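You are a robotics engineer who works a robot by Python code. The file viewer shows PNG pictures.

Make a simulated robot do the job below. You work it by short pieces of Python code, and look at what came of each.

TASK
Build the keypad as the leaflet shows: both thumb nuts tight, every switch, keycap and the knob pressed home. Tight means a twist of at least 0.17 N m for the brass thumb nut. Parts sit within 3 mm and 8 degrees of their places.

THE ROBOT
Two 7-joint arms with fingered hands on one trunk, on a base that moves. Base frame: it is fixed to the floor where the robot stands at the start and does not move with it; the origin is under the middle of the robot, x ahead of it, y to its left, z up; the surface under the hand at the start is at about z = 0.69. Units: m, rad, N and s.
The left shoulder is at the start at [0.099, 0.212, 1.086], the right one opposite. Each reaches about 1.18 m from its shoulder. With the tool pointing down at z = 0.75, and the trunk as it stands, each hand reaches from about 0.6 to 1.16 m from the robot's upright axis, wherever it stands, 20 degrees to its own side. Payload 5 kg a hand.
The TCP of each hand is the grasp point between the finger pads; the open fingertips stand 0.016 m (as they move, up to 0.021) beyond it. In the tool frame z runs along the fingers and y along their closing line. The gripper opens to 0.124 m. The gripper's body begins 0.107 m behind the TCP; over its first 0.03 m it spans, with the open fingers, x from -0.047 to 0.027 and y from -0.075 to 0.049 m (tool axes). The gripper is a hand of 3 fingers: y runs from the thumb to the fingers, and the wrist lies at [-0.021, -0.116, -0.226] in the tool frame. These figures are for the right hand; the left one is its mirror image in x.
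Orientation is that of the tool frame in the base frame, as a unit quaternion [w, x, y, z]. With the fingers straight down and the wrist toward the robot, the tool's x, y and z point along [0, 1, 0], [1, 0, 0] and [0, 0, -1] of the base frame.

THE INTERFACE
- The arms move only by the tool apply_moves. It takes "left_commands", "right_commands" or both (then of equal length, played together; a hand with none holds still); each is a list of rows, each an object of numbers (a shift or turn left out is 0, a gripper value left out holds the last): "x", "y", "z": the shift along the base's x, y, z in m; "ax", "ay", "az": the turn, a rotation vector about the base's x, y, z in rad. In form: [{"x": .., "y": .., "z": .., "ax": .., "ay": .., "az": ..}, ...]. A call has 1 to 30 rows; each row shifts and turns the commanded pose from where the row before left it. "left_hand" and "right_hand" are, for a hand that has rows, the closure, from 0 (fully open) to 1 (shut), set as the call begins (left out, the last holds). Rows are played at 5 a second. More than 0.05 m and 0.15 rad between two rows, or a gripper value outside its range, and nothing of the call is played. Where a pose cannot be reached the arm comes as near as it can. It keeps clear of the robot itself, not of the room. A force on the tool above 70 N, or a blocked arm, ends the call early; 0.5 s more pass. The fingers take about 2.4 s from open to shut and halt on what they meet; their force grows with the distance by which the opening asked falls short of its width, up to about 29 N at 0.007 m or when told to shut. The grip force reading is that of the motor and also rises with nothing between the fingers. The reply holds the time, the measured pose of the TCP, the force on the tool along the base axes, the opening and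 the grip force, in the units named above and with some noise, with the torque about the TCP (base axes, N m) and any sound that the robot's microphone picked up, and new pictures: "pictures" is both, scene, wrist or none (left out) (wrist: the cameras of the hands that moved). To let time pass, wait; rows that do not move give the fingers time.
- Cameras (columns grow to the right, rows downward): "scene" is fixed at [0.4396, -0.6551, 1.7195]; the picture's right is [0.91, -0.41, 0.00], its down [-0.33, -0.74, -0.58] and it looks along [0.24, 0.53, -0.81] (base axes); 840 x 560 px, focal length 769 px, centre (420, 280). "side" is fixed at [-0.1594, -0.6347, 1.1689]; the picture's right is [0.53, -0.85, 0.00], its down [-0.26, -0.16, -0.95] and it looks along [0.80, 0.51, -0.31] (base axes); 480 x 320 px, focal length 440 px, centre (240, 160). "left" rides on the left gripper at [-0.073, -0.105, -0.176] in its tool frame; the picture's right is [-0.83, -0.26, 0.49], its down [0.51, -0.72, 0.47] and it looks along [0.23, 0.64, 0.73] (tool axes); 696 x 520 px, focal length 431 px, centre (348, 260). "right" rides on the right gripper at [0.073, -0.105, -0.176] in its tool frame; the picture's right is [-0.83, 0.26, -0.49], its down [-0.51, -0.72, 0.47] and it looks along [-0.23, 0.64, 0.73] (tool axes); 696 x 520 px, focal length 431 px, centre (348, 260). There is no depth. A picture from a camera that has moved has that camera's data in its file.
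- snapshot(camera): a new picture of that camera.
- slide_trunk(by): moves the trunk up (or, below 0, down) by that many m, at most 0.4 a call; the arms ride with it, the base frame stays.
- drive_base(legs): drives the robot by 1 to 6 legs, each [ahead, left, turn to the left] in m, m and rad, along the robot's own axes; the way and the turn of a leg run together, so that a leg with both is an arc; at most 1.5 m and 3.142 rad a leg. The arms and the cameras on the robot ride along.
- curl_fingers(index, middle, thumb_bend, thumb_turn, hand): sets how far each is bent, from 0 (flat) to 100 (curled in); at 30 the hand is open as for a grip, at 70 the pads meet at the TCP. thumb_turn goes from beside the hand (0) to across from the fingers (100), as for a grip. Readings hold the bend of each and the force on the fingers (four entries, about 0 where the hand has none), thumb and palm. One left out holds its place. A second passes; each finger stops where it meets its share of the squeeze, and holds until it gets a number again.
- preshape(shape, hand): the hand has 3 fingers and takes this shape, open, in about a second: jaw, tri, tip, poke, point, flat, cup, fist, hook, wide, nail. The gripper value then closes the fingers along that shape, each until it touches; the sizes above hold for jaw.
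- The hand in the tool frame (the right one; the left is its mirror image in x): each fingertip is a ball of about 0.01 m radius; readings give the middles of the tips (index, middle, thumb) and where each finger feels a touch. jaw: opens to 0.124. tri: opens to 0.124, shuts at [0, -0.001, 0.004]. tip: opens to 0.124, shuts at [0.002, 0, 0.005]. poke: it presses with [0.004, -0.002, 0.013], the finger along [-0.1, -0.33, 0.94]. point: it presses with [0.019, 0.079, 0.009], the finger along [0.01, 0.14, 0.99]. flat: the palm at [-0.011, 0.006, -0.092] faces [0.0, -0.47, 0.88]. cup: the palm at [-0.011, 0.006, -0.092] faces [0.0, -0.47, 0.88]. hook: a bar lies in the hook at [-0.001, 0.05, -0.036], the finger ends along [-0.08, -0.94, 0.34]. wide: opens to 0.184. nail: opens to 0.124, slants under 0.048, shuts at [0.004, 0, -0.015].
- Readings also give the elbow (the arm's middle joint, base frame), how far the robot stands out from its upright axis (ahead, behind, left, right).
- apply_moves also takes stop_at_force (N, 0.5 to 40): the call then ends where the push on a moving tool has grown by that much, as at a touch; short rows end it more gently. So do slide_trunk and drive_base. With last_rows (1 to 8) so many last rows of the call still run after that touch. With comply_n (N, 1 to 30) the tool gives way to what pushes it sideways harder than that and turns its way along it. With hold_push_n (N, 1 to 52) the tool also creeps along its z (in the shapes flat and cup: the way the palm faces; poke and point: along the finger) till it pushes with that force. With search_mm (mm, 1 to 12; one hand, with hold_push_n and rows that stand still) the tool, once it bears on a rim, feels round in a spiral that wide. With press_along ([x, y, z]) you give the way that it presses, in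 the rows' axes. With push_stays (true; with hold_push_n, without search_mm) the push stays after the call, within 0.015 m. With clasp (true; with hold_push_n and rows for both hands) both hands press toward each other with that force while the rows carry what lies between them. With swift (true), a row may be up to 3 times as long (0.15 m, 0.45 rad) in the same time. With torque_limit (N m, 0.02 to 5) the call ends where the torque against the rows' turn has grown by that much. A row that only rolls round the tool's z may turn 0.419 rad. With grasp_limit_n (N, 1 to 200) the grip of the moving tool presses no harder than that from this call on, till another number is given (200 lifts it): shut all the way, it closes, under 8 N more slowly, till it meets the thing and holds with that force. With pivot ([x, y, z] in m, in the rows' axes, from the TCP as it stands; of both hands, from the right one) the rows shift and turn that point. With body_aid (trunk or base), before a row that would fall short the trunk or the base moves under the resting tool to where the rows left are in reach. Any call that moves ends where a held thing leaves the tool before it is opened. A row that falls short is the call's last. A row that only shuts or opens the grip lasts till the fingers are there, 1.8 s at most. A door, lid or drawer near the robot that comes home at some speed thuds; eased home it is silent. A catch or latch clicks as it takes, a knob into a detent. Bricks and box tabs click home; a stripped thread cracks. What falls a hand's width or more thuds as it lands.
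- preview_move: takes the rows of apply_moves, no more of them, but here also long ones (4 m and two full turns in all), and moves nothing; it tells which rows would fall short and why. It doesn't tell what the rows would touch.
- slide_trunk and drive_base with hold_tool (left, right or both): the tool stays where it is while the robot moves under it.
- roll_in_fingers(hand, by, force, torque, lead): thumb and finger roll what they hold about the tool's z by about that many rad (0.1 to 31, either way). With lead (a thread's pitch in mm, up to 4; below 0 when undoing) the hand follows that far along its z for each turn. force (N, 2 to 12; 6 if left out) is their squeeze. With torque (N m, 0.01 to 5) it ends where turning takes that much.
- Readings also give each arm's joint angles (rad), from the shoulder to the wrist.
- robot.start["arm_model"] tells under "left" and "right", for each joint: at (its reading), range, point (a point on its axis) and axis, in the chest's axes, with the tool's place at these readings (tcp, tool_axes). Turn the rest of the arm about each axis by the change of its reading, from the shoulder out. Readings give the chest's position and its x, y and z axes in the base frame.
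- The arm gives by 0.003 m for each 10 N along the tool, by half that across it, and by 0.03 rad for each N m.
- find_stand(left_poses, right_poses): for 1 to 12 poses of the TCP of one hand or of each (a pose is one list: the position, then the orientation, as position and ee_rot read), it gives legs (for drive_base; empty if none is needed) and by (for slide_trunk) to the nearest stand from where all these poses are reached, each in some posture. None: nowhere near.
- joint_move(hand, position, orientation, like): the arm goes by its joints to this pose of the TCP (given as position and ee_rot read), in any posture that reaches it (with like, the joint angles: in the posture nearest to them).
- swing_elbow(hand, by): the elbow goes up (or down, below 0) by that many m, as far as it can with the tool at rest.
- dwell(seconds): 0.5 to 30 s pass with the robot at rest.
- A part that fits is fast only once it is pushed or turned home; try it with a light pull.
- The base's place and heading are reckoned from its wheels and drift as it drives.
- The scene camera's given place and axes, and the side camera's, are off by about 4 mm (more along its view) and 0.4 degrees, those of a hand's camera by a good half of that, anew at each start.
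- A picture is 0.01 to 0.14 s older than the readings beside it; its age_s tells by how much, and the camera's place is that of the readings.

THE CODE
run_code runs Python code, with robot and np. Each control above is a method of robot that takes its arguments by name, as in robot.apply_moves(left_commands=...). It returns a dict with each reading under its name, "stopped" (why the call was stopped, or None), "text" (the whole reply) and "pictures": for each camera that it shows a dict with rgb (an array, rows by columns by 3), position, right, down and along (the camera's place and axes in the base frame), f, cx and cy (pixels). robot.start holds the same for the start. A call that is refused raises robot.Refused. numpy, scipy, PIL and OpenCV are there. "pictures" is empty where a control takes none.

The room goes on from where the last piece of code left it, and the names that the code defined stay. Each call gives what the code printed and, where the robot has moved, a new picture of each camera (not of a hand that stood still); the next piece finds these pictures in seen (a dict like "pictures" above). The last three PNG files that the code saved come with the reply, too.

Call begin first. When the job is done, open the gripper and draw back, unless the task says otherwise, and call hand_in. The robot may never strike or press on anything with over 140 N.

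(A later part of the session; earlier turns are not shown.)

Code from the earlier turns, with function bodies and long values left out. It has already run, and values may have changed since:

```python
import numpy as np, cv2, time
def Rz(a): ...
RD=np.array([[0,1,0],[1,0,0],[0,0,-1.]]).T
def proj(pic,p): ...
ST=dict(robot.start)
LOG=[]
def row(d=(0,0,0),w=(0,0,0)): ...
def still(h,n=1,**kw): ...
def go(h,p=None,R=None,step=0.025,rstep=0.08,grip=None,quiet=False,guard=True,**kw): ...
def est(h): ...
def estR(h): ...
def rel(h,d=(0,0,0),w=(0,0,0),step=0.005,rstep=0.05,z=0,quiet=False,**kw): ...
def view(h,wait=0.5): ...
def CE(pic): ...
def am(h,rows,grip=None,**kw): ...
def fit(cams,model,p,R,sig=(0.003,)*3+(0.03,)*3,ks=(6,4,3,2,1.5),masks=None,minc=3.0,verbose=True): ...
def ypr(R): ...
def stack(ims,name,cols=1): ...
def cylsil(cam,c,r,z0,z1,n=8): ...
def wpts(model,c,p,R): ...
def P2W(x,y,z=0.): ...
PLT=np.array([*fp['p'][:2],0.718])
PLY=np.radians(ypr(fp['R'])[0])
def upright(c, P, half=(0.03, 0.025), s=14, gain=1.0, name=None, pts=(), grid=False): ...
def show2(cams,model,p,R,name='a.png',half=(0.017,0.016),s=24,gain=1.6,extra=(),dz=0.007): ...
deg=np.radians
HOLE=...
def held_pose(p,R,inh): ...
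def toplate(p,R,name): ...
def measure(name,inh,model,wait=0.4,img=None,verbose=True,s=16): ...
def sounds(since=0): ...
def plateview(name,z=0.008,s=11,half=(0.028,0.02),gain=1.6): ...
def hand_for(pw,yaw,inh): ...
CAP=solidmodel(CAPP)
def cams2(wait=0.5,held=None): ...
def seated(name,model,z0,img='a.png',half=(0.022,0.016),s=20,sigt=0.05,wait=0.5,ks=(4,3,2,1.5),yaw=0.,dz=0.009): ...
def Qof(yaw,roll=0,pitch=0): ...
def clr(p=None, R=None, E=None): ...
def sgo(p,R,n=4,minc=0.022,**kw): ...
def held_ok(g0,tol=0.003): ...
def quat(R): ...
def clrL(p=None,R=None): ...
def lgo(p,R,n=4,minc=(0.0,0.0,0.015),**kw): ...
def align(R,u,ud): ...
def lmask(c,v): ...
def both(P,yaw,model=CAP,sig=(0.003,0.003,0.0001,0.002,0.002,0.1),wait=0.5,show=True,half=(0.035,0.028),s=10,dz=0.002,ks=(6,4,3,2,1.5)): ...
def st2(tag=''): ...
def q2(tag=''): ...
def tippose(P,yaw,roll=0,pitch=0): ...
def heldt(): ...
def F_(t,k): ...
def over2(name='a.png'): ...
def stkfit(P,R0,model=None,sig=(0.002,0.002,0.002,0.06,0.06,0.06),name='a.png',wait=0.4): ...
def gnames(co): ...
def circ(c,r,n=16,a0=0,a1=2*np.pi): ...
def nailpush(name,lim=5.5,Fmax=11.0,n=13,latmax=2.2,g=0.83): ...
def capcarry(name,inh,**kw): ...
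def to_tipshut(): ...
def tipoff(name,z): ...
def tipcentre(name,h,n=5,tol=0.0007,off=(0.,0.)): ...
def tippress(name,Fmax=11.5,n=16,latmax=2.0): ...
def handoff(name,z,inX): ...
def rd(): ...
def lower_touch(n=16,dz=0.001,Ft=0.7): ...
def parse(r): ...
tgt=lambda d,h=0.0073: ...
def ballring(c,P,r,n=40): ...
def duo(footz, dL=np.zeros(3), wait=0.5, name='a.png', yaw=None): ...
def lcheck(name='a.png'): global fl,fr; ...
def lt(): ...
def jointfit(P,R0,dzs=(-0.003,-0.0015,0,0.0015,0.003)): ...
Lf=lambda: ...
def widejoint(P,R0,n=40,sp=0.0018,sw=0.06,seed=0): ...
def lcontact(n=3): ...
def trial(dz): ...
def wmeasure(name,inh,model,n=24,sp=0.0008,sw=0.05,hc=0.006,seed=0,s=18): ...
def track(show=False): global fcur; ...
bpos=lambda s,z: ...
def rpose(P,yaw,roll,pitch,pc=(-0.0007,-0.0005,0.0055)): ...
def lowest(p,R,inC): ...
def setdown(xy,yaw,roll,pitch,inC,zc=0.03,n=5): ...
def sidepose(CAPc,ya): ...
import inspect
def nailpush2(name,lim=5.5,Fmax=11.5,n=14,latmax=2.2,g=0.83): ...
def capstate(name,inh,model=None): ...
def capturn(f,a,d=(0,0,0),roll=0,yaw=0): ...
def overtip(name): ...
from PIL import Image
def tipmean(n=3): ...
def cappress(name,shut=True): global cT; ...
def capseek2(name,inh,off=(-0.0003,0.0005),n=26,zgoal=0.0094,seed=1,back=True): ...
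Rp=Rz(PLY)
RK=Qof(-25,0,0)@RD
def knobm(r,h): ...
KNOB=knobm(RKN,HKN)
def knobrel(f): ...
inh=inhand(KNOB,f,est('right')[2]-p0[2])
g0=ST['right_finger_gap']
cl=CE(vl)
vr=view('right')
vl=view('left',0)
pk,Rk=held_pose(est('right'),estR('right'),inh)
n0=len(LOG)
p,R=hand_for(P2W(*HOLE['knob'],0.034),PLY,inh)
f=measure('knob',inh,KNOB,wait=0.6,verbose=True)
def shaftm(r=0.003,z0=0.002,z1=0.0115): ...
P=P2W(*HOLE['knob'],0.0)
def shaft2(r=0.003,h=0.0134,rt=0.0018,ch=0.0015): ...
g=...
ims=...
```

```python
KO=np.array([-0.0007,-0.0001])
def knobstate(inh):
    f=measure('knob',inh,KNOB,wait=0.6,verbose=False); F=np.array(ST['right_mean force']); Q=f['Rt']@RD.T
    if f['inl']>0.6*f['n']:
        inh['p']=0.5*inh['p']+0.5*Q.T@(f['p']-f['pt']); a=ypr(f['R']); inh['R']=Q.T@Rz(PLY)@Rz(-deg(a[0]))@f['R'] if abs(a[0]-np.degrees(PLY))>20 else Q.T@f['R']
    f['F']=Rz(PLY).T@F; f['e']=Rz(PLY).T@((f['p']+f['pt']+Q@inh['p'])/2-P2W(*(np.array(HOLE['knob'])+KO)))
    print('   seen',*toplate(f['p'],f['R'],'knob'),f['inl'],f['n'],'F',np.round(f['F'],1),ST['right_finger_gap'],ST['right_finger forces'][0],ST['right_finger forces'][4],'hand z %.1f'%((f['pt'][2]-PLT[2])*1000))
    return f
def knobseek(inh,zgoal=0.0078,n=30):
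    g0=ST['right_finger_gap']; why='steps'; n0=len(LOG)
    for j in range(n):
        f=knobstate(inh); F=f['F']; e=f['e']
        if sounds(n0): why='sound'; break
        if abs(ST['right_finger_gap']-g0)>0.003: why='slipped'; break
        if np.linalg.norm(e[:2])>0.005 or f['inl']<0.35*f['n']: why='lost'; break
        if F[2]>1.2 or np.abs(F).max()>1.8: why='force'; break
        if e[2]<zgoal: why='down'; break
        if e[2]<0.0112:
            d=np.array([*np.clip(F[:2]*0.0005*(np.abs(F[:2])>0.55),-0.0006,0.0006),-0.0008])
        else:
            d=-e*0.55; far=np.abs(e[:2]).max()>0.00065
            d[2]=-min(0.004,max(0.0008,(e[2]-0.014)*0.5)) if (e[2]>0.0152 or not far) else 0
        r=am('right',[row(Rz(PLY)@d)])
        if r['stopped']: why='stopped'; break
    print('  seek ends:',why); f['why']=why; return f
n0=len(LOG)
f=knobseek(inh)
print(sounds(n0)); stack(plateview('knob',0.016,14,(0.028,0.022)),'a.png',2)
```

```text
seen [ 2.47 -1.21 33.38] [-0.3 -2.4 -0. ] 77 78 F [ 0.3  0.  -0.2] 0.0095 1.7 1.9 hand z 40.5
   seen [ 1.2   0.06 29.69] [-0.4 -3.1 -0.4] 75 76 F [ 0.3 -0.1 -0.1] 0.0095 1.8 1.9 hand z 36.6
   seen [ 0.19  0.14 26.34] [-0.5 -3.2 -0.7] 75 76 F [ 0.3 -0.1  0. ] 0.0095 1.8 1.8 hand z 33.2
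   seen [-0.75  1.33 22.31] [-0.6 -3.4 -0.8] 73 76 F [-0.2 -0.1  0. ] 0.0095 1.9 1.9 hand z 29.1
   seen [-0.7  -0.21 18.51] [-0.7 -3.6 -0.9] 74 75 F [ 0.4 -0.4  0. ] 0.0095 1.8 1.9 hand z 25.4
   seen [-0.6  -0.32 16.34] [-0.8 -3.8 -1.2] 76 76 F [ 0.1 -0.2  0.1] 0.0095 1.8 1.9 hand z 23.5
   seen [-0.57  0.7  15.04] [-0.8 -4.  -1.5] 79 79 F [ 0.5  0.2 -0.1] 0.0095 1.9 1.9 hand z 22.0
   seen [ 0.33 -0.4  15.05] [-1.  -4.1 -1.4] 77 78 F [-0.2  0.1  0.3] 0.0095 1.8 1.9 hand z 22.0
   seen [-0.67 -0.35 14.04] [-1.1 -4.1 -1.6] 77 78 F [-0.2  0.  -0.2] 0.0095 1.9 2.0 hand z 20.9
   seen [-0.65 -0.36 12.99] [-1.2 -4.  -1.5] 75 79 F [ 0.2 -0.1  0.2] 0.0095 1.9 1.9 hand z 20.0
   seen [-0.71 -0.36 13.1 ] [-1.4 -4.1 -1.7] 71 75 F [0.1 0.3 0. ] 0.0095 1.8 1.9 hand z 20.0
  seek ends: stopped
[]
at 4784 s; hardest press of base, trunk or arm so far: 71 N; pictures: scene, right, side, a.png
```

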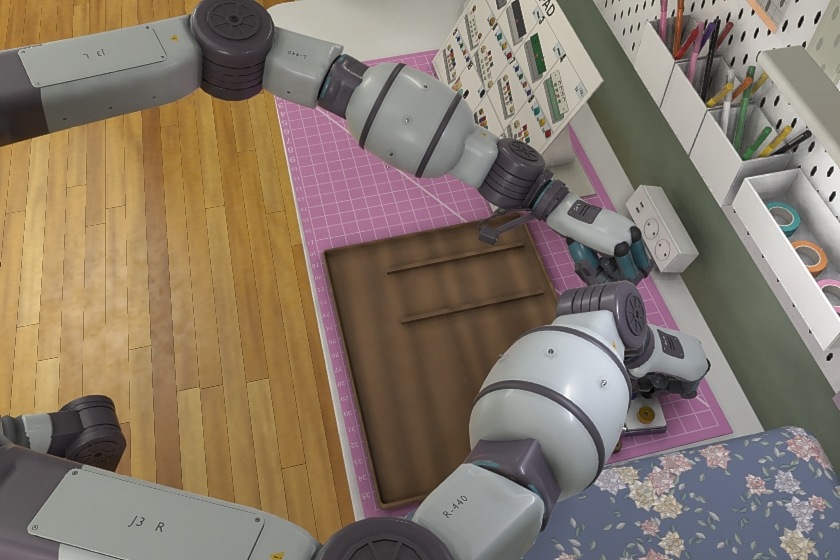

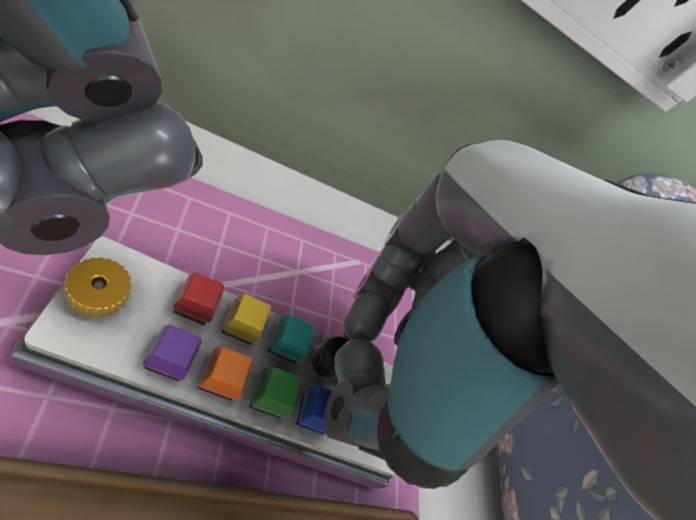

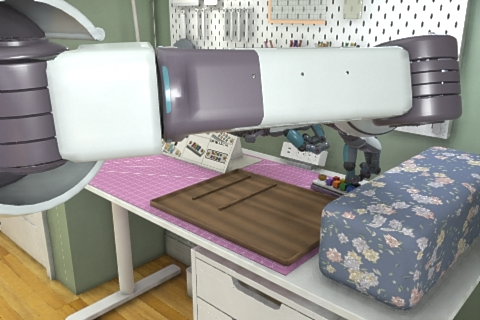

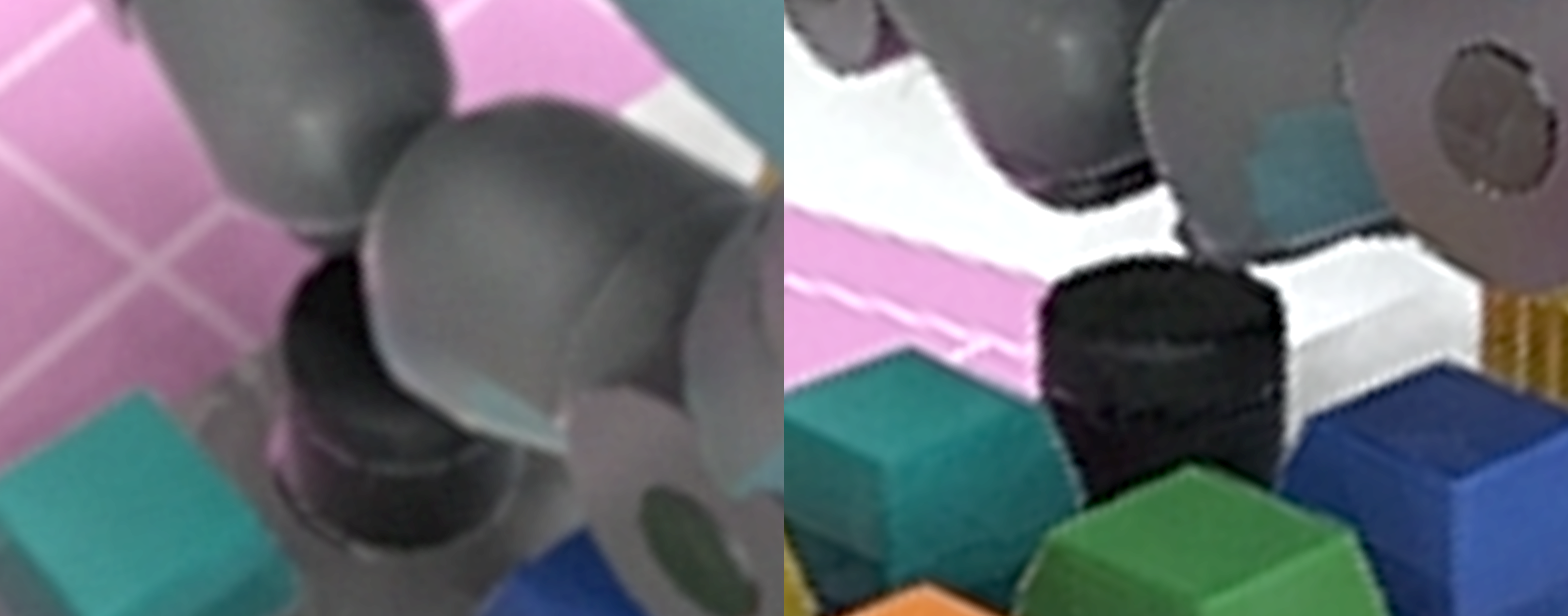

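```python
n0=len(LOG)
for L in LOG[-4:]:
    t=L if isinstance(L,str) else str(L)
    print([x for x in t.split('\n') if any(k in x for k in ('stop','heard','left the','slip','time_s'))][:6])
rel('right',(0,0,0.03),step=0.005,quiet=True)
cams,masks,pt,Rt=cams2(0.6,P2W(*HOLE['knob'],0.004))
def vis(model,pieces):
    return model
P=P2W(*(np.array(HOLE['knob'])+KO),0.003); out=[]
mk2=[masks[0],masks[1].copy()]
for nm in ('teal','green','blue'):
    V=np.array([P2W(HOLE[nm][0]+a*w,HOLE[nm][1]+b*w,z) for a in (-1,1) for b in (-1,1) for w,z in ((0.0092,0.0068),(0.0077,0.0177))])
    m=np.zeros((520,696),np.uint8); cv2.fillConvexPoly(m,cv2.convexHull(np.round(proj(cams[1],V)).astype(np.int32)),1); mk2[1]|=m>0
for z in (0.001,0.002,0.003,0.004,0.005):
    g=fit(cams,KNOB,P2W(*(np.array(HOLE['knob'])+KO),z),Rz(PLY),sig=(0.0007,0.0007,0.002,0.03,0.03,0.001),masks=mk2,ks=(3,2,1.5),verbose=False); out.append(g)
    print(z,*toplate(g['p'],g['R'],'knob'),g['inl'],g['n'])
g=max(out,key=lambda g:g['inl'])
show2(cams,KNOB,g['p'],g['R'],name='a.png',half=(0.028,0.022),s=14,gain=1.8,dz=0.008); print(sounds(n0))
```

```text
: [0.0, -0.8, -0.3], \'right_ft_torque\': [-0.01, 0.02, 0.0], \'right_finger_gap\': 0.0095, \'right_grasp_force\': 2.2, \'right_shape\': \'nail\', \'right_bend\': [74.0, 97.0, 50.0, 100.0], \'right_finger forces\': [1.8, 0.0, 0.1, 0.0, 1.9, 0.0], \'right_fingertips\': [[0.0059, 0.0142, -0.0133], [-0.0139, -0.0047, -0.0642], [0.0032, -0.0167, -0.016]], \'right_touch\': [[0.004, 0.0089, -0.0068], None, [0.0038, -0.0095, -0.0056]], \'right_joint angles\': [2.236, 0.761, -1.88, 1.408, 0.984, -1.028, 1.311], \'right_elbow\': [0.4706, -0.5159, 1.0839], "right joints allow a turn about the tool\'s z of": [1.92, -2.094], \'trunk travel left (down, up)\': [-0.271, 0.293], \'robot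 x, y, heading\': [0.001, -0.0001, 0.003], \'stands out\': [1.019, 0.298, 0.385, 0.607], \'chest position\': [0.0826, 0.0001, 1.0944], \'chest axes\': [[0.8055, 0.0013, -0.5926], [-0.0016, 1.0, 0.0], [0.5926, 0.001, 0.8055]], \'hardest press of base, trunk or arm so far\': \'71 N\', \'stops so far\': 1}']
["{'stopped': None, 'text': 'time_s: 4783.2\\nleft_position: [0.9901, -0.1982, 0.7944]\\nleft_ee_rot: [0.347, 0.901, 0.243, 0.095]\\nleft_wrist_force: [0.8, 0.1, 0.4]\\nleft_mean force: [0.21, -0.3, -0.01]\\nleft_ft_torque: [0.02, 0.01, 0.02]\\nleft_finger_gap: 0.1191\\nleft_grasp_force: 0.0\\nleft_shape: fist\\nleft_bend: [100.0, 100.0, 85.0, 84.0]\\nleft_finger forces: [0.0, 0.1, 0.1, 0.1, 0.1, 0.0]\\nleft_fingertips: [[-0.0088, -0.0078, -0.0701], [0.0133, -0.0092, -0.0694], [-0.0254, 0.0204, -0.0233]]\\nleft_joint angles: [2.079, 0.243, -1.819, 1.033, 0.457, 0.264, 1.087]\\nleft_elbow: [0.5673, 0.2947, 1.0147]\\nright_position: [0.9513, -0.3199, 0.7387]\\nright_ee_rot: [0.002, 0.834, 0.552, 0.002]\\nright_wrist_force: [0.7, -0.8, 0.5]\\nright_mean force: [0.17, 0.22, 0.0]\\nright_ft_torque: [0.02, -0.05, 0.02]\\nright_finger_gap: 0.0095\\nright_grasp_force: 2.5\\nright_shape: nail\\nright_bend: [74.0, 97.0, 50.0, 100.0]\\nright_finger forces: [1.8, 0.0, 0.0, 0.1, 1.9, 0.1]\\nright_fingertips: [[0.0059, 0.0142, -0.0133], [-0.0139, -0.0047, -0.0642], [0.0032, -0.0167, -0.016]]\\nright_touch: [[0.0037, 0.0085, -0.0057], -, [0.0029, -0.0089, -0.0064]]\\nright_joint angles: [2.236, 0.761, -1.88, 1.408, 0.984, -1.028, 1.311]\\nright_elbow: [0.4706, -0.5159, 1.0839]\\ntrunk travel left (down, up): [-0.271, 0.293]\\nrobot x, y, heading: [0.001, -0.0001, 0.003]\\nstands out: [1.019, 0.298, 0.385, 0.607]\\nchest position: [0.0826, 0.0001, 1.0944]\\nchest axes: [[0.8055, 0.0013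, -0.5926], [-0.0016, 1.0, 0.0], [0.5926, 0.0009, 0.8055]]\\nhardest press of base, trunk or arm so far: 71 N\\nstops so far: 1', 'time_s': 4783.2, 'left_position': [0.9901, -0.1982, 0.7944], 'left_ee_rot': [0.347, 0.901, 0.243, 0.095], 'left_wrist_force': [0.8, 0.1, 0.4], 'left_mean force': [0.21, -0.3, -0.01], 'left_ft_torque': [0.02, 0.01, 0.02], 'left_finger_gap': 0.1191, 'left_grasp_force': 0.0, 'left_shape': 'fist', 'left_bend': [100.0, 100.0, 85.0, 84.0], 'left_finger forces': [0.0, 0.1, 0.1, 0.1, 0.1, 0.0], 'left_fingertips': [[-0.0088, -0.0078, -0.0701], [0.0133, -0.0092, -0.0694], [-0.0254, 0.0204, -0.0233]], 'left_joint angles': [2.079, 0.243, -1.819, 1.033, 0.457, 0.264, 1.087], 'left_elbow': [0.5673, 0.2947, 1.0147], 'right_position': [0.9513, -0.3199, 0.7387], 'right_ee_rot': [0.002, 0.834, 0.552, 0.002], 'right_wrist_force': [0.7, -0.8, 0.5], 'right_mean force': [0.17, 0.22, 0.0], 'right_ft_torque': [0.02, -0.05, 0.02], 'right_finger_gap': 0.0095, 'right_grasp_force': 2.5, 'right_shape': 'nail', 'right_bend': [74.0, 97.0, 50.0, 100.0], 'right_finger forces': [1.8, 0.0, 0.0, 0.1, 1.9, 0.1], 'right_fingertips': [[0.0059, 0.0142, -0.0133], [-0.0139, -0.0047, -0.0642], [0.0032, -0.0167, -0.016]], 'right_touch': [[0.0037, 0.0085, -0.0057], None, [0.0029, -0.0089, -0.0064]], 'right_joint angles': [2.236, 0.761, -1.88, 1.408, 0.984, -1.028, 1.311], 'right_elbow': [0.4706, -0.5159, 1.0839], 'trunk travel left (down, up)': [-0.271, 0.293], 'robot x, y, heading': [0.001, -0.0001, 0.003], 'stands out': [1.019, 0.298, 0.385, 0.607], 'chest position': [0.0826, 0.0001, 1.0944], 'chest axes': [[0.8055, 0.0013, -0.5926], [-0.0016, 1.0, 0.0], [0.5926, 0.0009, 0.8055]], 'hardest press of base, trunk or arm so far': '71 N', 'stops so far': 1}"]
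['{\'stopped\': \'stopped in row 1 (right hand): the held thing left the tool; the commanded pose is now the measured one\', \'text\': "time_s: 4784.2\\nleft_position: [0.9901, -0.1982, 0.7944]\\nleft_ee_rot: [0.347, 0.901, 0.243, 0.095]\\nleft_wrist_force: [0.0, -0.6, -0.5]\\nleft_ft_torque: [0.0, -0.04, 0.02]\\nleft_finger_gap: 0.1191\\nleft_grasp_force: 0.0\\nleft_shape: fist\\nleft_bend: [100.0, 100.0, 85.0, 84.0]\\nleft_finger forces: [0.0, 0.0, 0.0, 0.1, 0.0, 0.0]\\nleft_fingertips: [[-0.0093, -0.0065, -0.0689], [0.0133, -0.0092, -0.0694], [-0.0254, 0.0204, -0.0233]]\\nleft_joint angles: [2.079, 0.243, -1.819, 1.033, 0.457, 0.264, 1.087]\\nleft_elbow: [0.5673, 0.2947, 1.0147]\\nright_position: [0.9498, -0.3199, 0.7376]\\nright_ee_rot: [0.002, 0.834, 0.552, 0.002]\\nright_wrist_force: [0.1, 0.1, -1.1]\\nright_ft_torque: [-0.01, -0.03, -0.03]\\nright_finger_gap: 0.0002\\nright_grasp_force: 1.0\\nright_shape: nail\\nright_bend: [75.0, 93.0, 54.0, 100.0]\\nright_finger forces: [0.1, 0.0, 0.0, 0.0, 0.0, 0.1]\\nright_fingertips: [[0.0057, 0.0086, -0.0143], [-0.0131, -0.005, -0.0574], [0.0031, -0.0117, -0.0157]]\\nright_joint angles: [2.234, 0.763, -1.88, 1.408, 0.983, -1.026, 1.311]\\nright_elbow: [0.4678, -0.5173, 1.0816]\\nright joints allow a turn about the tool\'s z of: [1.92, -2.094]\\ntrunk travel left (down, up): [-0.271, 0.292]\\nrobot x, y, heading: [0.001, -0.0001, 0.003]\\nstands out: [1.017, 0.298, 0.385, 0.608]\\nchest position: [0.0826, 0.0001, 1.0944]\\nchest axes: [[0.8055, 0.0013, -0.5926], [-0.0016, 1.0, 0.0], [0.5926, 0.0009, 0.8055]]\\nhardest press of base, trunk or arm so far: 71 N\\nstops so far: 1\\nstopped in row 1 (right hand): the held thing left the tool; the commanded pose is now the measured one", \'time_s\': 4784.2, \'left_position\': [0.9901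, -0.1982, 0.7944], \'left_ee_rot\': [0.347, 0.901, 0.243, 0.095], \'left_wrist_force\': [0.0, -0.6, -0.5], \'left_ft_torque\': [0.0, -0.04, 0.02], \'left_finger_gap\': 0.1191, \'left_grasp_force\': 0.0, \'left_shape\': \'fist\', \'left_bend\': [100.0, 100.0, 85.0, 84.0], \'left_finger forces\': [0.0, 0.0, 0.0, 0.1, 0.0, 0.0], \'left_fingertips\': [[-0.0093, -0.0065, -0.0689], [0.0133, -0.0092, -0.0694], [-0.0254, 0.0204, -0.0233]], \'left_joint angles\': [2.079, 0.243, -1.819, 1.033, 0.457, 0.264, 1.087], \'left_elbow\': [0.5673, 0.2947, 1.0147], \'right_position\': [0.9498, -0.3199, 0.7376], \'right_ee_rot\': [0.002, 0.834, 0.552, 0.002], \'right_wrist_force\': [0.1, 0.1, -1.1], \'right_ft_torque\': [-0.01, -0.03, -0.03], \'right_finger_gap\': 0.0002, \'right_grasp_force\': 1.0, \'right_shape\': \'nail\', \'right_bend\': [75.0, 93.0, 54.0, 100.0], \'right_finger forces\': [0.1, 0.0, 0.0, 0.0, 0.0, 0.1], \'right_fingertips\': [[0.0057, 0.0086, -0.0143], [-0.0131, -0.005, -0.0574], [0.0031, -0.0117, -0.0157]], \'right_joint angles\': [2.234, 0.763, -1.88, 1.408, 0.983, -1.026, 1.311], \'right_elbow\': [0.4678, -0.5173, 1.0816], "right joints allow a turn about the tool\'s z of": [1.92, -2.094], \'trunk travel left (down, up)\': [-0.271, 0.292], \'robot x, y, heading\': [0.001, -0.0001, 0.003], \'stands out\': [1.017, 0.298, 0.385, 0.608], \'chest position\': [0.0826, 0.0001, 1.0944], \'chest axes\': [[0.8055, 0.0013, -0.5926], [-0.0016, 1.0, 0.0], [0.5926, 0.0009, 0.8055]], \'hardest press of base, trunk or arm so far\': \'71 N\', \'stops so far\': 1, \'stopped in row 1 (right hand)\': \'the held thing left the tool; the commanded pose is now the measured one\'}']
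0.001 [-0.79  0.04  1.45] [ 0.  -1.8 -0.7] 86 103
0.002 [-0.81  0.09  1.48] [ 0.  -1.8 -0.6] 86 104
0.003 [-0.82  0.11  1.51] [ 0.  -1.8 -0.5] 86 104
0.004 [-0.84  0.12  1.53] [ 0.  -1.8 -0.5] 86 104
0.005 [-0.8  -0.41  4.87] [-0.   0.3 -0. ] 45 102
[]
at 4786 s; hardest press of base, trunk or arm so far: 71 N; pictures: scene, right, side, a.png
```

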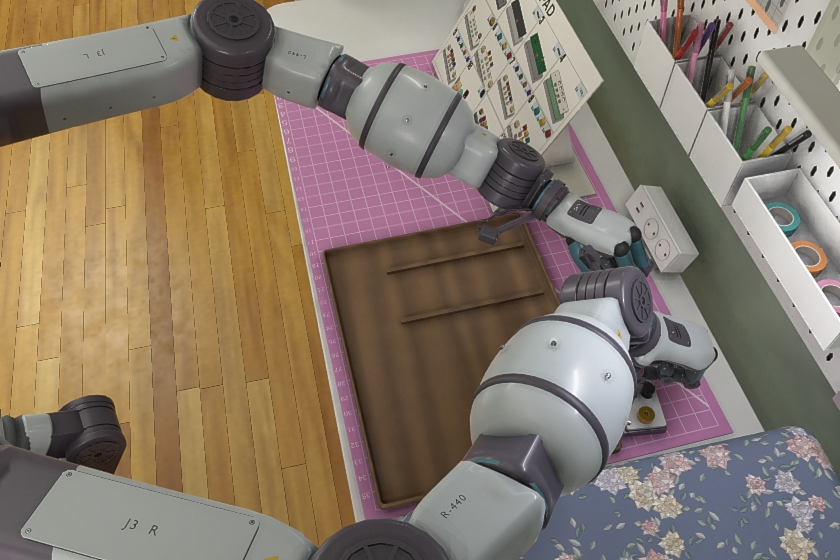

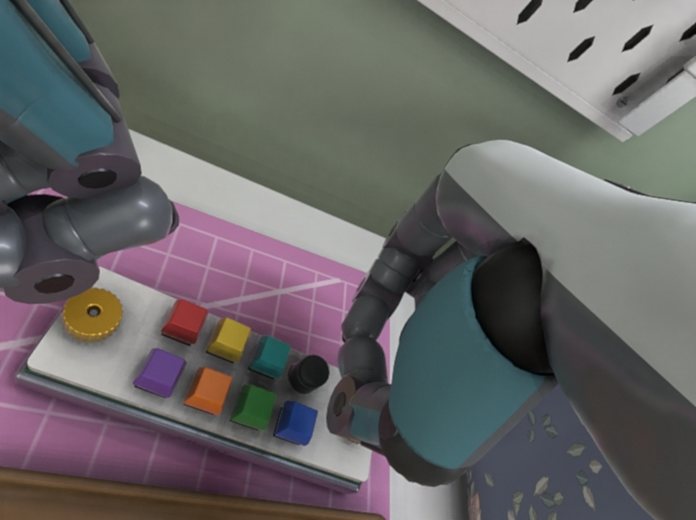

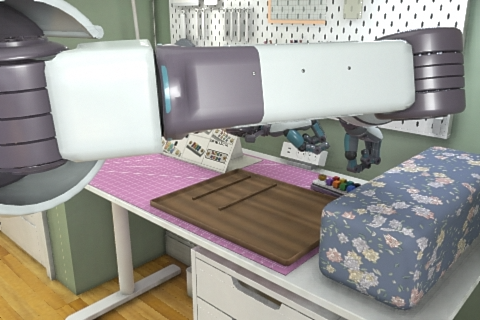

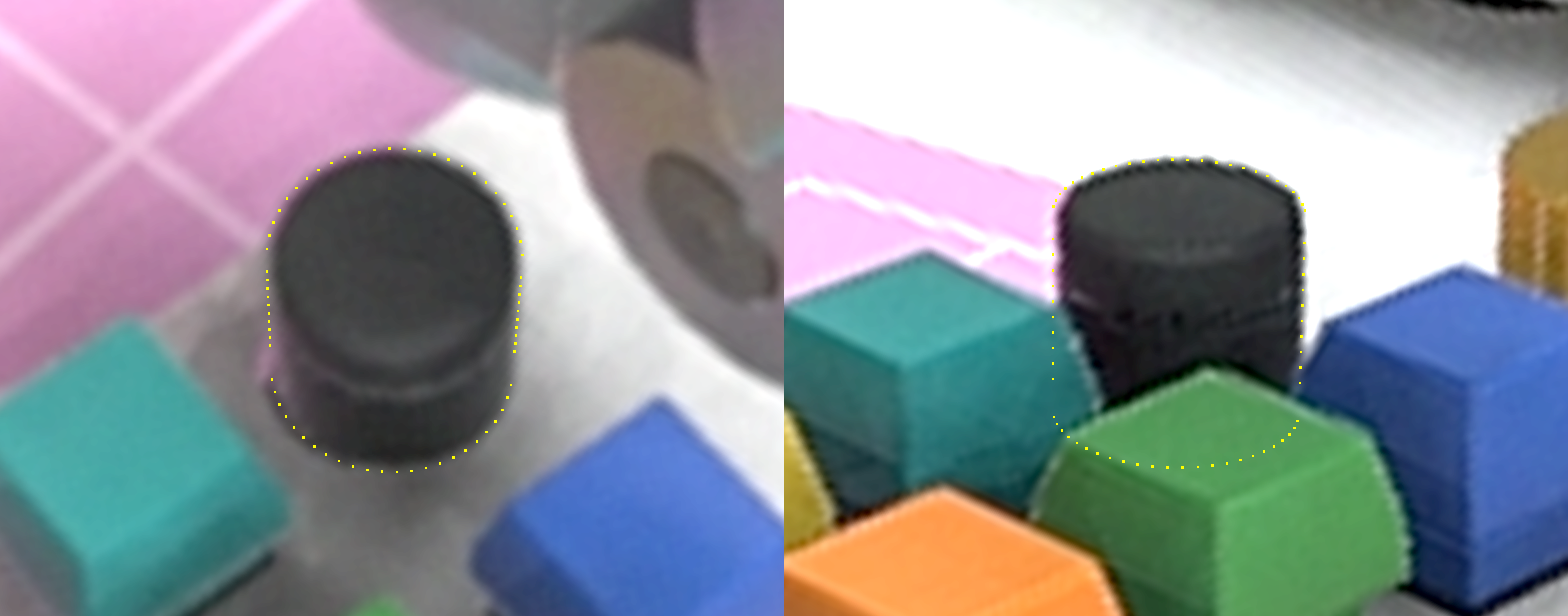

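```python
n0=len(LOG)
go('right',[*est('right')[:2],0.778],estR('right'),step=0.008,quiet=True); still('right',4,grip=0.85)
to_tipshut()
T=np.array(ST['right_fingertips'])[[0,2]]; m=T.mean(0); print(np.round(T*1000,1).tolist())
cT=np.array([0.0021,0.8*m[1]+0.2*-0.0025,0.004])
r=overtip('knob'); print(clrL())
ok=tipcentre('knob',0.0145,n=3,off=KO); ok=tipcentre('knob',0.0118,off=KO); print(ok,clrL(),sounds(n0))
i1=plateview('knob',0.016,12,(0.032,0.021))
if ok and not sounds(n0):
    why=tippress('knob',Fmax=13.0,n=20)
    rel('right',(0,0,0.008),step=0.004,quiet=True)
print(sounds(n0)); stack(i1+plateview('knob',0.012,12,(0.032,0.021)),'a.png',2)
```

```text
[[3.4, 5.9, 5.2], [-0.6, -9.7, 2.5]]
  stage 1 gap to cover 0.106 table 0.228 bin 0.155 elbow [0.4698, -0.5196, 1.0971] 
  stage 2 gap to cover 0.104 table 0.223 bin 0.154 elbow [0.4719, -0.5131, 1.0987] 
  stage 3 gap to cover 0.102 table 0.218 bin 0.153 elbow [0.4737, -0.5089, 1.0983] 
  stage 4 gap to cover 0.098 table 0.213 bin 0.151 elbow [0.4762, -0.5056, 1.0937] 
(0.116, 0.003, 0.045, array([0.888, 0.018, 0.884]))
   tips off [-0.9  0.7  2.7] F [0.1 0.1 0.2] 0.0 0.1
   tips off [-0.1 -0.6  0.7] F [-0.3  0.5  0.4] 0.0 0.1
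   tips off [-0.1 -0.6  3.4] F [ 0.1 -0.2  0.2] 0.1 0.1
   tips off [0.1 1.4 1.2] F [-0.1  0.2  0.1] 0.0 0.0
   tips off [-0.1  0.   0.2] F [-0.1 -0.  -0.4] 0.0 0.1
True (0.116, 0.003, 0.044, array([0.888, 0.018, 0.884])) []
   F [-0.2  0.2 -0.2] 0.1 0.1 z 32.0 [[3.0, 6.0, 5.0], [-1.0, -10.0, 2.0]] []
   F [ 0.1 -0.1  0.9] 0.0 0.0 z 32.7 [[3.0, 6.0, 5.0], [-1.0, -10.0, 2.0]] []
   F [0.2 0.5 2.3] 0.0 0.0 z 32.4 [[3.0, 6.0, 5.0], [-1.0, -10.0, 2.0]] []
   F [0.7 0.5 4. ] 0.0 0.1 z 32.6 [[3.0, 6.0, 5.0], [-1.0, -10.0, 2.0]] ['heard: snap']
  press ends: sound [('time_s: 4808.6', 'heard: snap')]
[('time_s: 4808.6', 'heard: snap')]
at 4811 s; hardest press of base, trunk or arm so far: 71 N; pictures: scene, right, side, a.png
```

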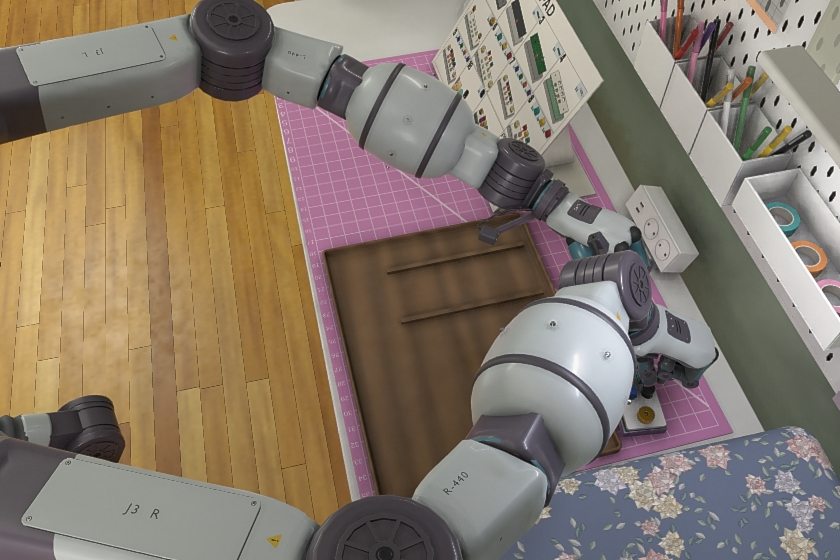

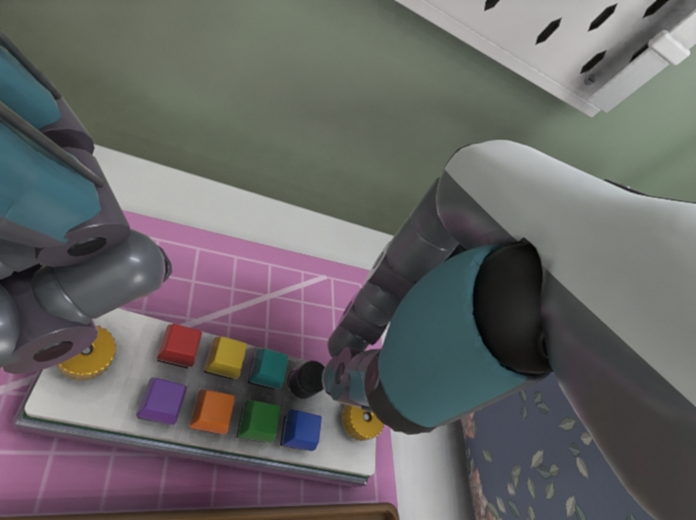

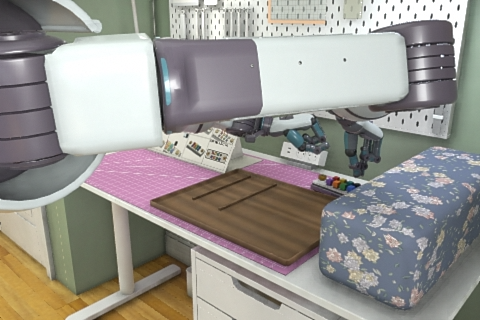

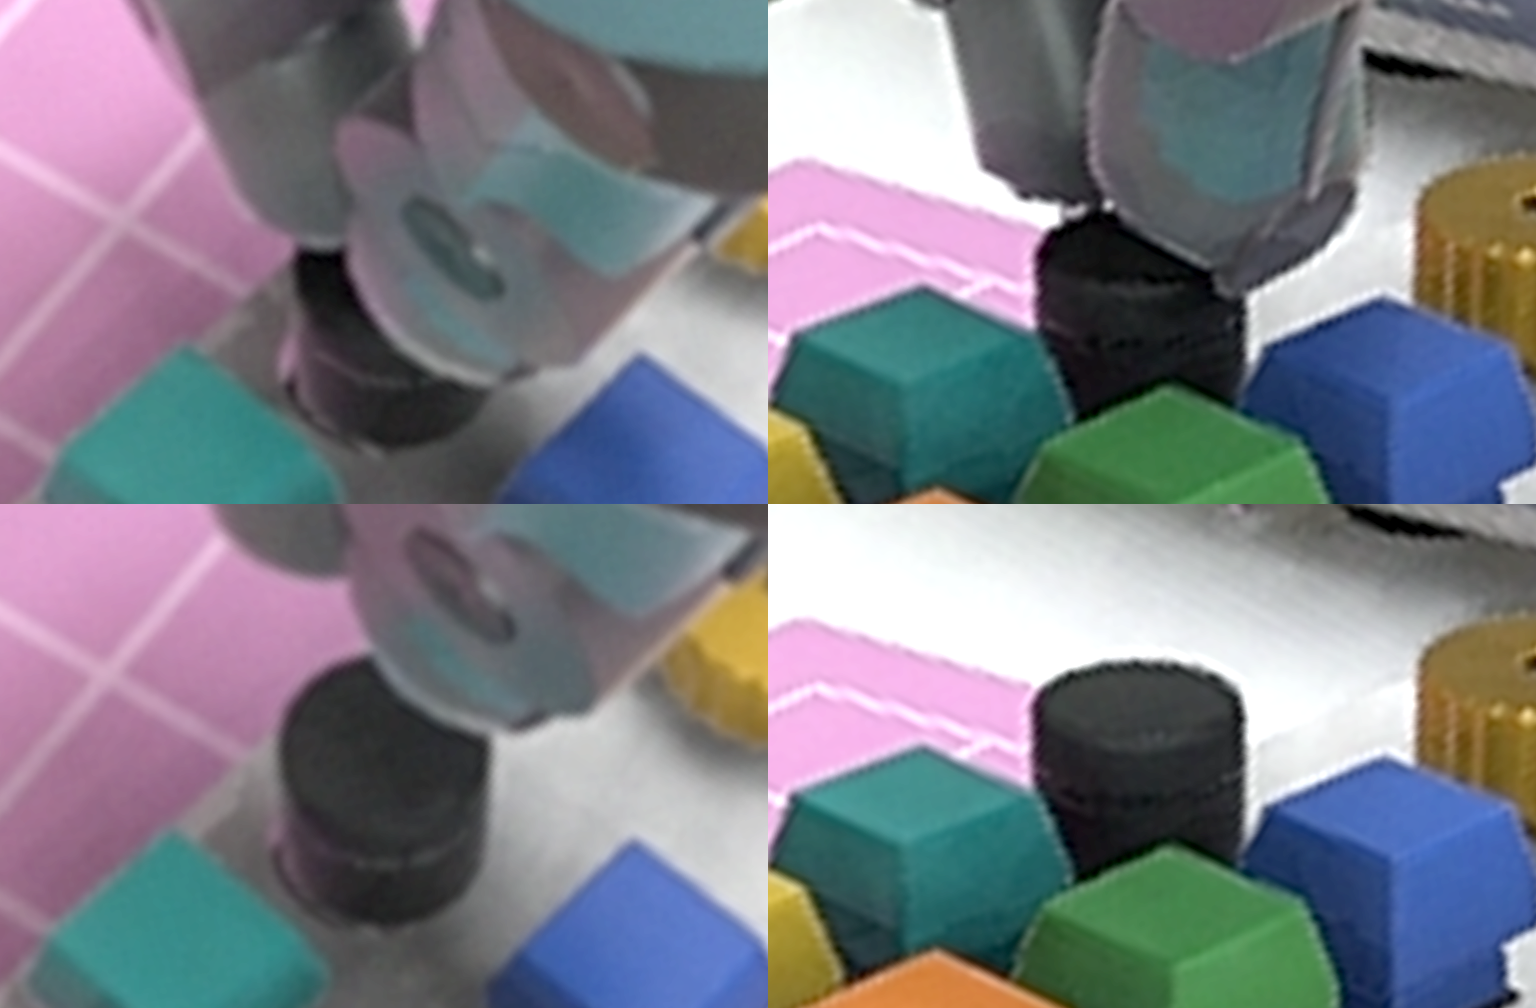

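```python
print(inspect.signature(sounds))
for s in sounds(0): print(s)
n0=len(LOG)
go('right',[*est('right')[:2],0.785],estR('right'),step=0.008,quiet=True)
still('right',5,grip=0.8)
r=sgo(np.array([0.925,-0.335,0.79]),Qof(-22,0,0)@RD,n=2,step=0.012)
for nm in ['red','yellow','teal','purple','orange','green','blue']:
    seated(nm,CAP,0.0070,img=None,wait=0)
print(sounds(n0))
```

```text
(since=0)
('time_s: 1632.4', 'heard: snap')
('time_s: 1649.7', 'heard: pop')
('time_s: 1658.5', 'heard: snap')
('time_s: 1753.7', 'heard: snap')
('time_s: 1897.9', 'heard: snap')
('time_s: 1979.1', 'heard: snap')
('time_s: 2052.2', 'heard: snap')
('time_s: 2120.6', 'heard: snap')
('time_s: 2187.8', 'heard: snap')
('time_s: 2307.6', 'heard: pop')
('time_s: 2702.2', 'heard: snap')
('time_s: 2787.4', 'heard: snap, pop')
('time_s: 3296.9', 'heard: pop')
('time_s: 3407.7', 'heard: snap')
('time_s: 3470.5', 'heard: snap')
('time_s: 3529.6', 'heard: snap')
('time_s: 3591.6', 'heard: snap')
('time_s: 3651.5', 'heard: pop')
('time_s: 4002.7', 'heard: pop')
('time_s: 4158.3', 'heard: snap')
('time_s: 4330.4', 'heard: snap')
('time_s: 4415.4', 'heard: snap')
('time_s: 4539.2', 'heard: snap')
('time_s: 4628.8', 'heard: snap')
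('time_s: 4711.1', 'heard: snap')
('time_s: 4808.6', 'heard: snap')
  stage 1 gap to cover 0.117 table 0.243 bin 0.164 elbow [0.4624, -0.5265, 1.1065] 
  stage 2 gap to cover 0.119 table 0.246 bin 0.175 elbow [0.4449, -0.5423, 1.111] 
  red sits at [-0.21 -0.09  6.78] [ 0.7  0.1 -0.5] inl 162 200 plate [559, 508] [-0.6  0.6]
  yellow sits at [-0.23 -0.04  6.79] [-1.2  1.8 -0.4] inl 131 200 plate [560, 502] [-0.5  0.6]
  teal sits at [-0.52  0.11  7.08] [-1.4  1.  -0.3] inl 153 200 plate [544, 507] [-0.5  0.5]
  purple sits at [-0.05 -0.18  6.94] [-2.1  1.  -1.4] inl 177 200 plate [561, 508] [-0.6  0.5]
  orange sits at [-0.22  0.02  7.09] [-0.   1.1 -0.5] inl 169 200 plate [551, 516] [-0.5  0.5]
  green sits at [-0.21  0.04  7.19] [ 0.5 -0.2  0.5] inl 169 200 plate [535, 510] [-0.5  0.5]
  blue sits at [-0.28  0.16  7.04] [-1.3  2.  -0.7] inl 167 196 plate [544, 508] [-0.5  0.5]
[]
at 4815 s; hardest press of base, trunk or arm so far: 71 N; pictures: scene, right, side
```

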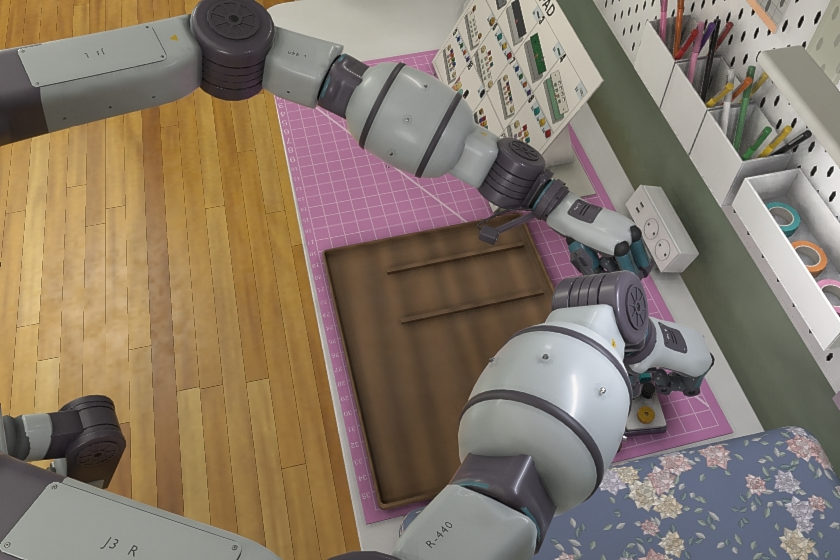

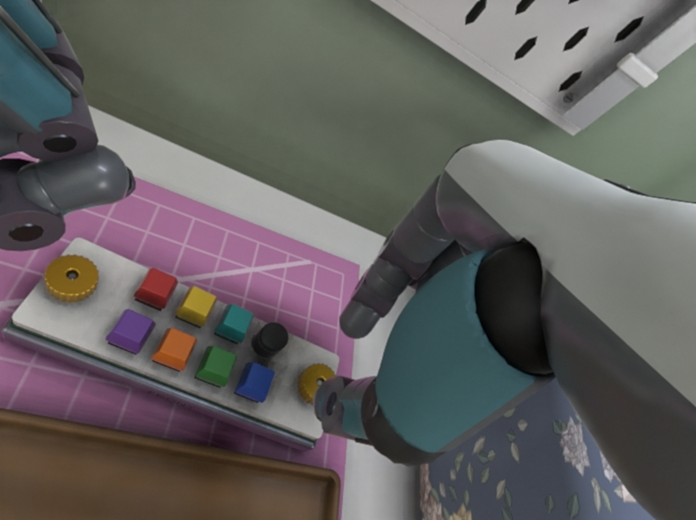

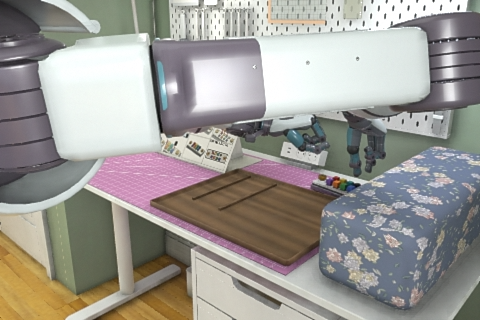

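```python
n0=len(LOG)
print(robot.start['left_position'],robot.start['left_ee_rot'],robot.start['right_position'],robot.start['right_ee_rot'])
r=sgo(np.array([0.88,-0.33,0.85]),Qof(-18,0,0)@RD,n=2,step=0.015)
r=sgo(np.array([0.74,-0.30,0.90]),Qof(-12,0,0)@RD,n=3,step=0.02); print(clrL())
RL=estR('left')
r=lgo(np.array([0.95,-0.17,0.86]),RL,n=2,minc=(0.02,-0.005,0.03))
r=lgo(np.array([0.82,-0.04,0.93]),RL,n=3,minc=(0.02,0.0,0.03))
print(sounds(n0),clrL())
```

```text
[0.8418, 0.0999, 1.0072] [-0.001, 0.707, 0.707, 0.0] [0.5976, -0.6189, 0.9487] [0.001, 0.707, 0.707, -0.001]
  stage 1 gap to cover 0.141 table 0.274 bin 0.198 elbow [0.4281, -0.5595, 1.1176] 
  stage 2 gap to cover 0.165 table 0.300 bin 0.220 elbow [0.4104, -0.5716, 1.1323] 
  stage 1 gap to cover 0.179 table 0.314 bin 0.266 elbow [0.3825, -0.594, 1.14] 
  stage 2 gap to cover 0.190 table 0.325 bin 0.315 elbow [0.3543, -0.6129, 1.1432] 
  stage 3 gap to cover 0.201 table 0.336 bin 0.362 elbow [0.3295, -0.6297, 1.1414] 
(0.116, 0.004, 0.232, array([0.888, 0.018, 0.884]))
  stage 1 gap to table 0.148 leaflet 0.015 right arm 0.213 elbow [0.5592, 0.3314, 1.0351]  []
  stage 2 gap to table 0.181 leaflet 0.041 right arm 0.200 elbow [0.5545, 0.3577, 1.0552]  []
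  stage 1 gap to table 0.204 leaflet 0.075 right arm 0.206 elbow [0.5295, 0.4216, 1.0693]  []
  stage 2 gap to table 0.227 leaflet 0.108 right arm 0.213 elbow [0.5001, 0.4753, 1.0861]  []
  stage 3 gap to table 0.251 leaflet 0.136 right arm 0.217 elbow [0.4603, 0.5257, 1.1052]  []
[] (0.251, 0.136, 0.217, array([0.718, 0.175, 1.019]))
at 4827 s; hardest press of base, trunk or arm so far: 71 N; pictures: scene, right, left, side
```

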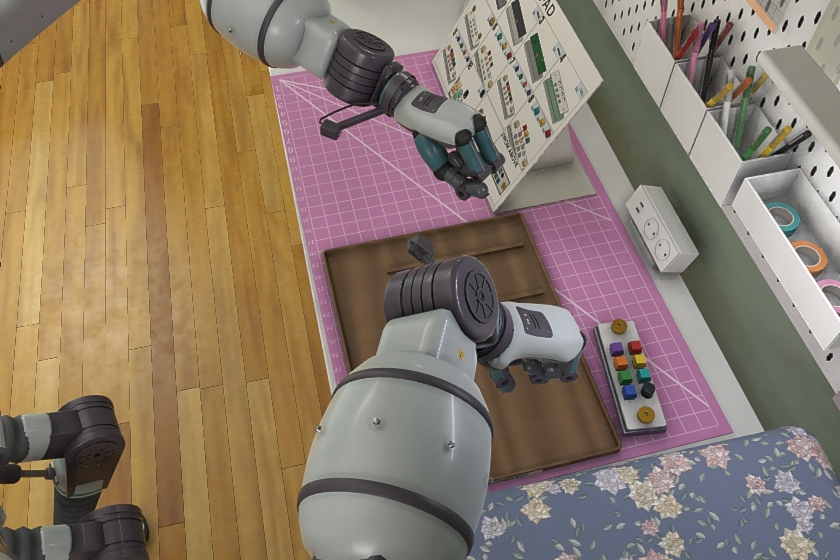

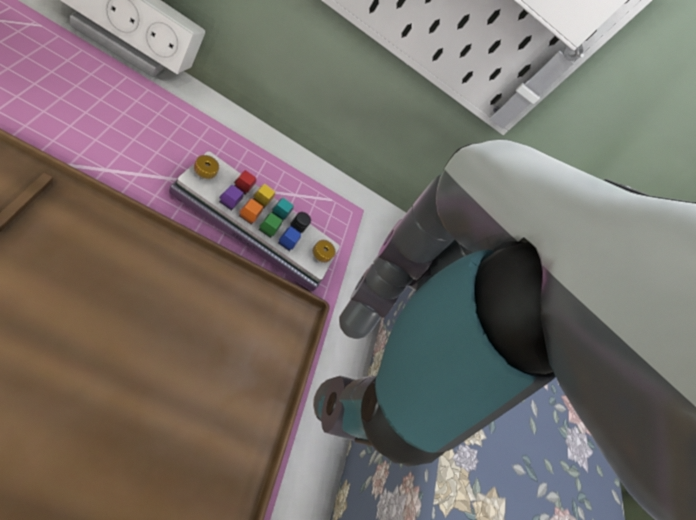

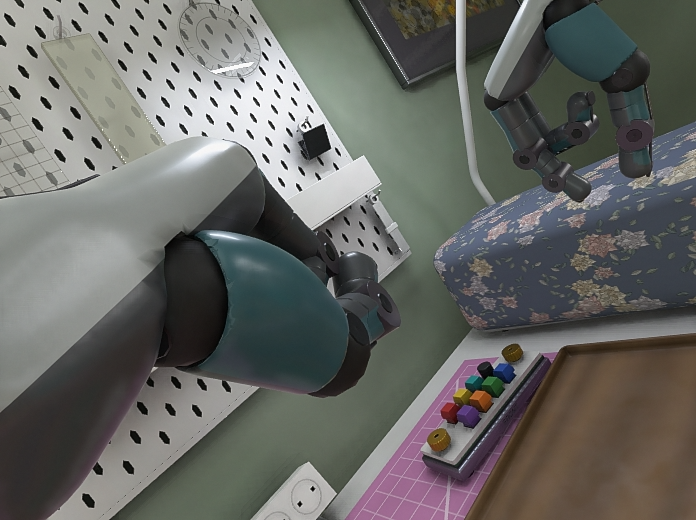

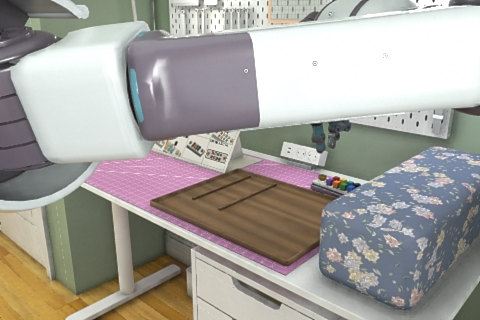

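```python
n0=len(LOG)
r=lgo(np.array([0.76,0.10,0.97]),Qof(-20,0,8)@RD,n=3,minc=(0.02,0.02,0.03))
r=lgo(np.array([0.78,0.24,0.93]),Qof(0,0,20)@RD,n=3,minc=(0.02,0.02,0.03))
vl=view('left',0.5); cl=CE(vl)
Image.fromarray(np.asarray(cl['rgb'])).resize((1392,1040),Image.BICUBIC).save('a.png'); print(sounds(n0))
```

```text
stage 1 gap to table 0.281 leaflet 0.170 right arm 0.226 elbow [0.4332, 0.5395, 1.1832]  []
  stage 2 gap to table 0.308 leaflet 0.201 right arm 0.243 elbow [0.4118, 0.5425, 1.2384]  []
  stage 3 gap to table 0.328 leaflet 0.221 right arm 0.246 elbow [0.4063, 0.5506, 1.239]  []
  stage 1 gap to table 0.313 leaflet 0.211 right arm 0.273 elbow [0.3876, 0.5781, 1.2018]  []
  stage 2 gap to table 0.298 leaflet 0.202 right arm 0.303 elbow [0.3631, 0.6011, 1.1819]  []
  stage 3 gap to table 0.281 leaflet 0.192 right arm 0.332 elbow [0.3403, 0.6207, 1.1648]  []
[]
at 4836 s; hardest press of base, trunk or arm so far: 71 N; pictures: scene, left, side, a.png
```

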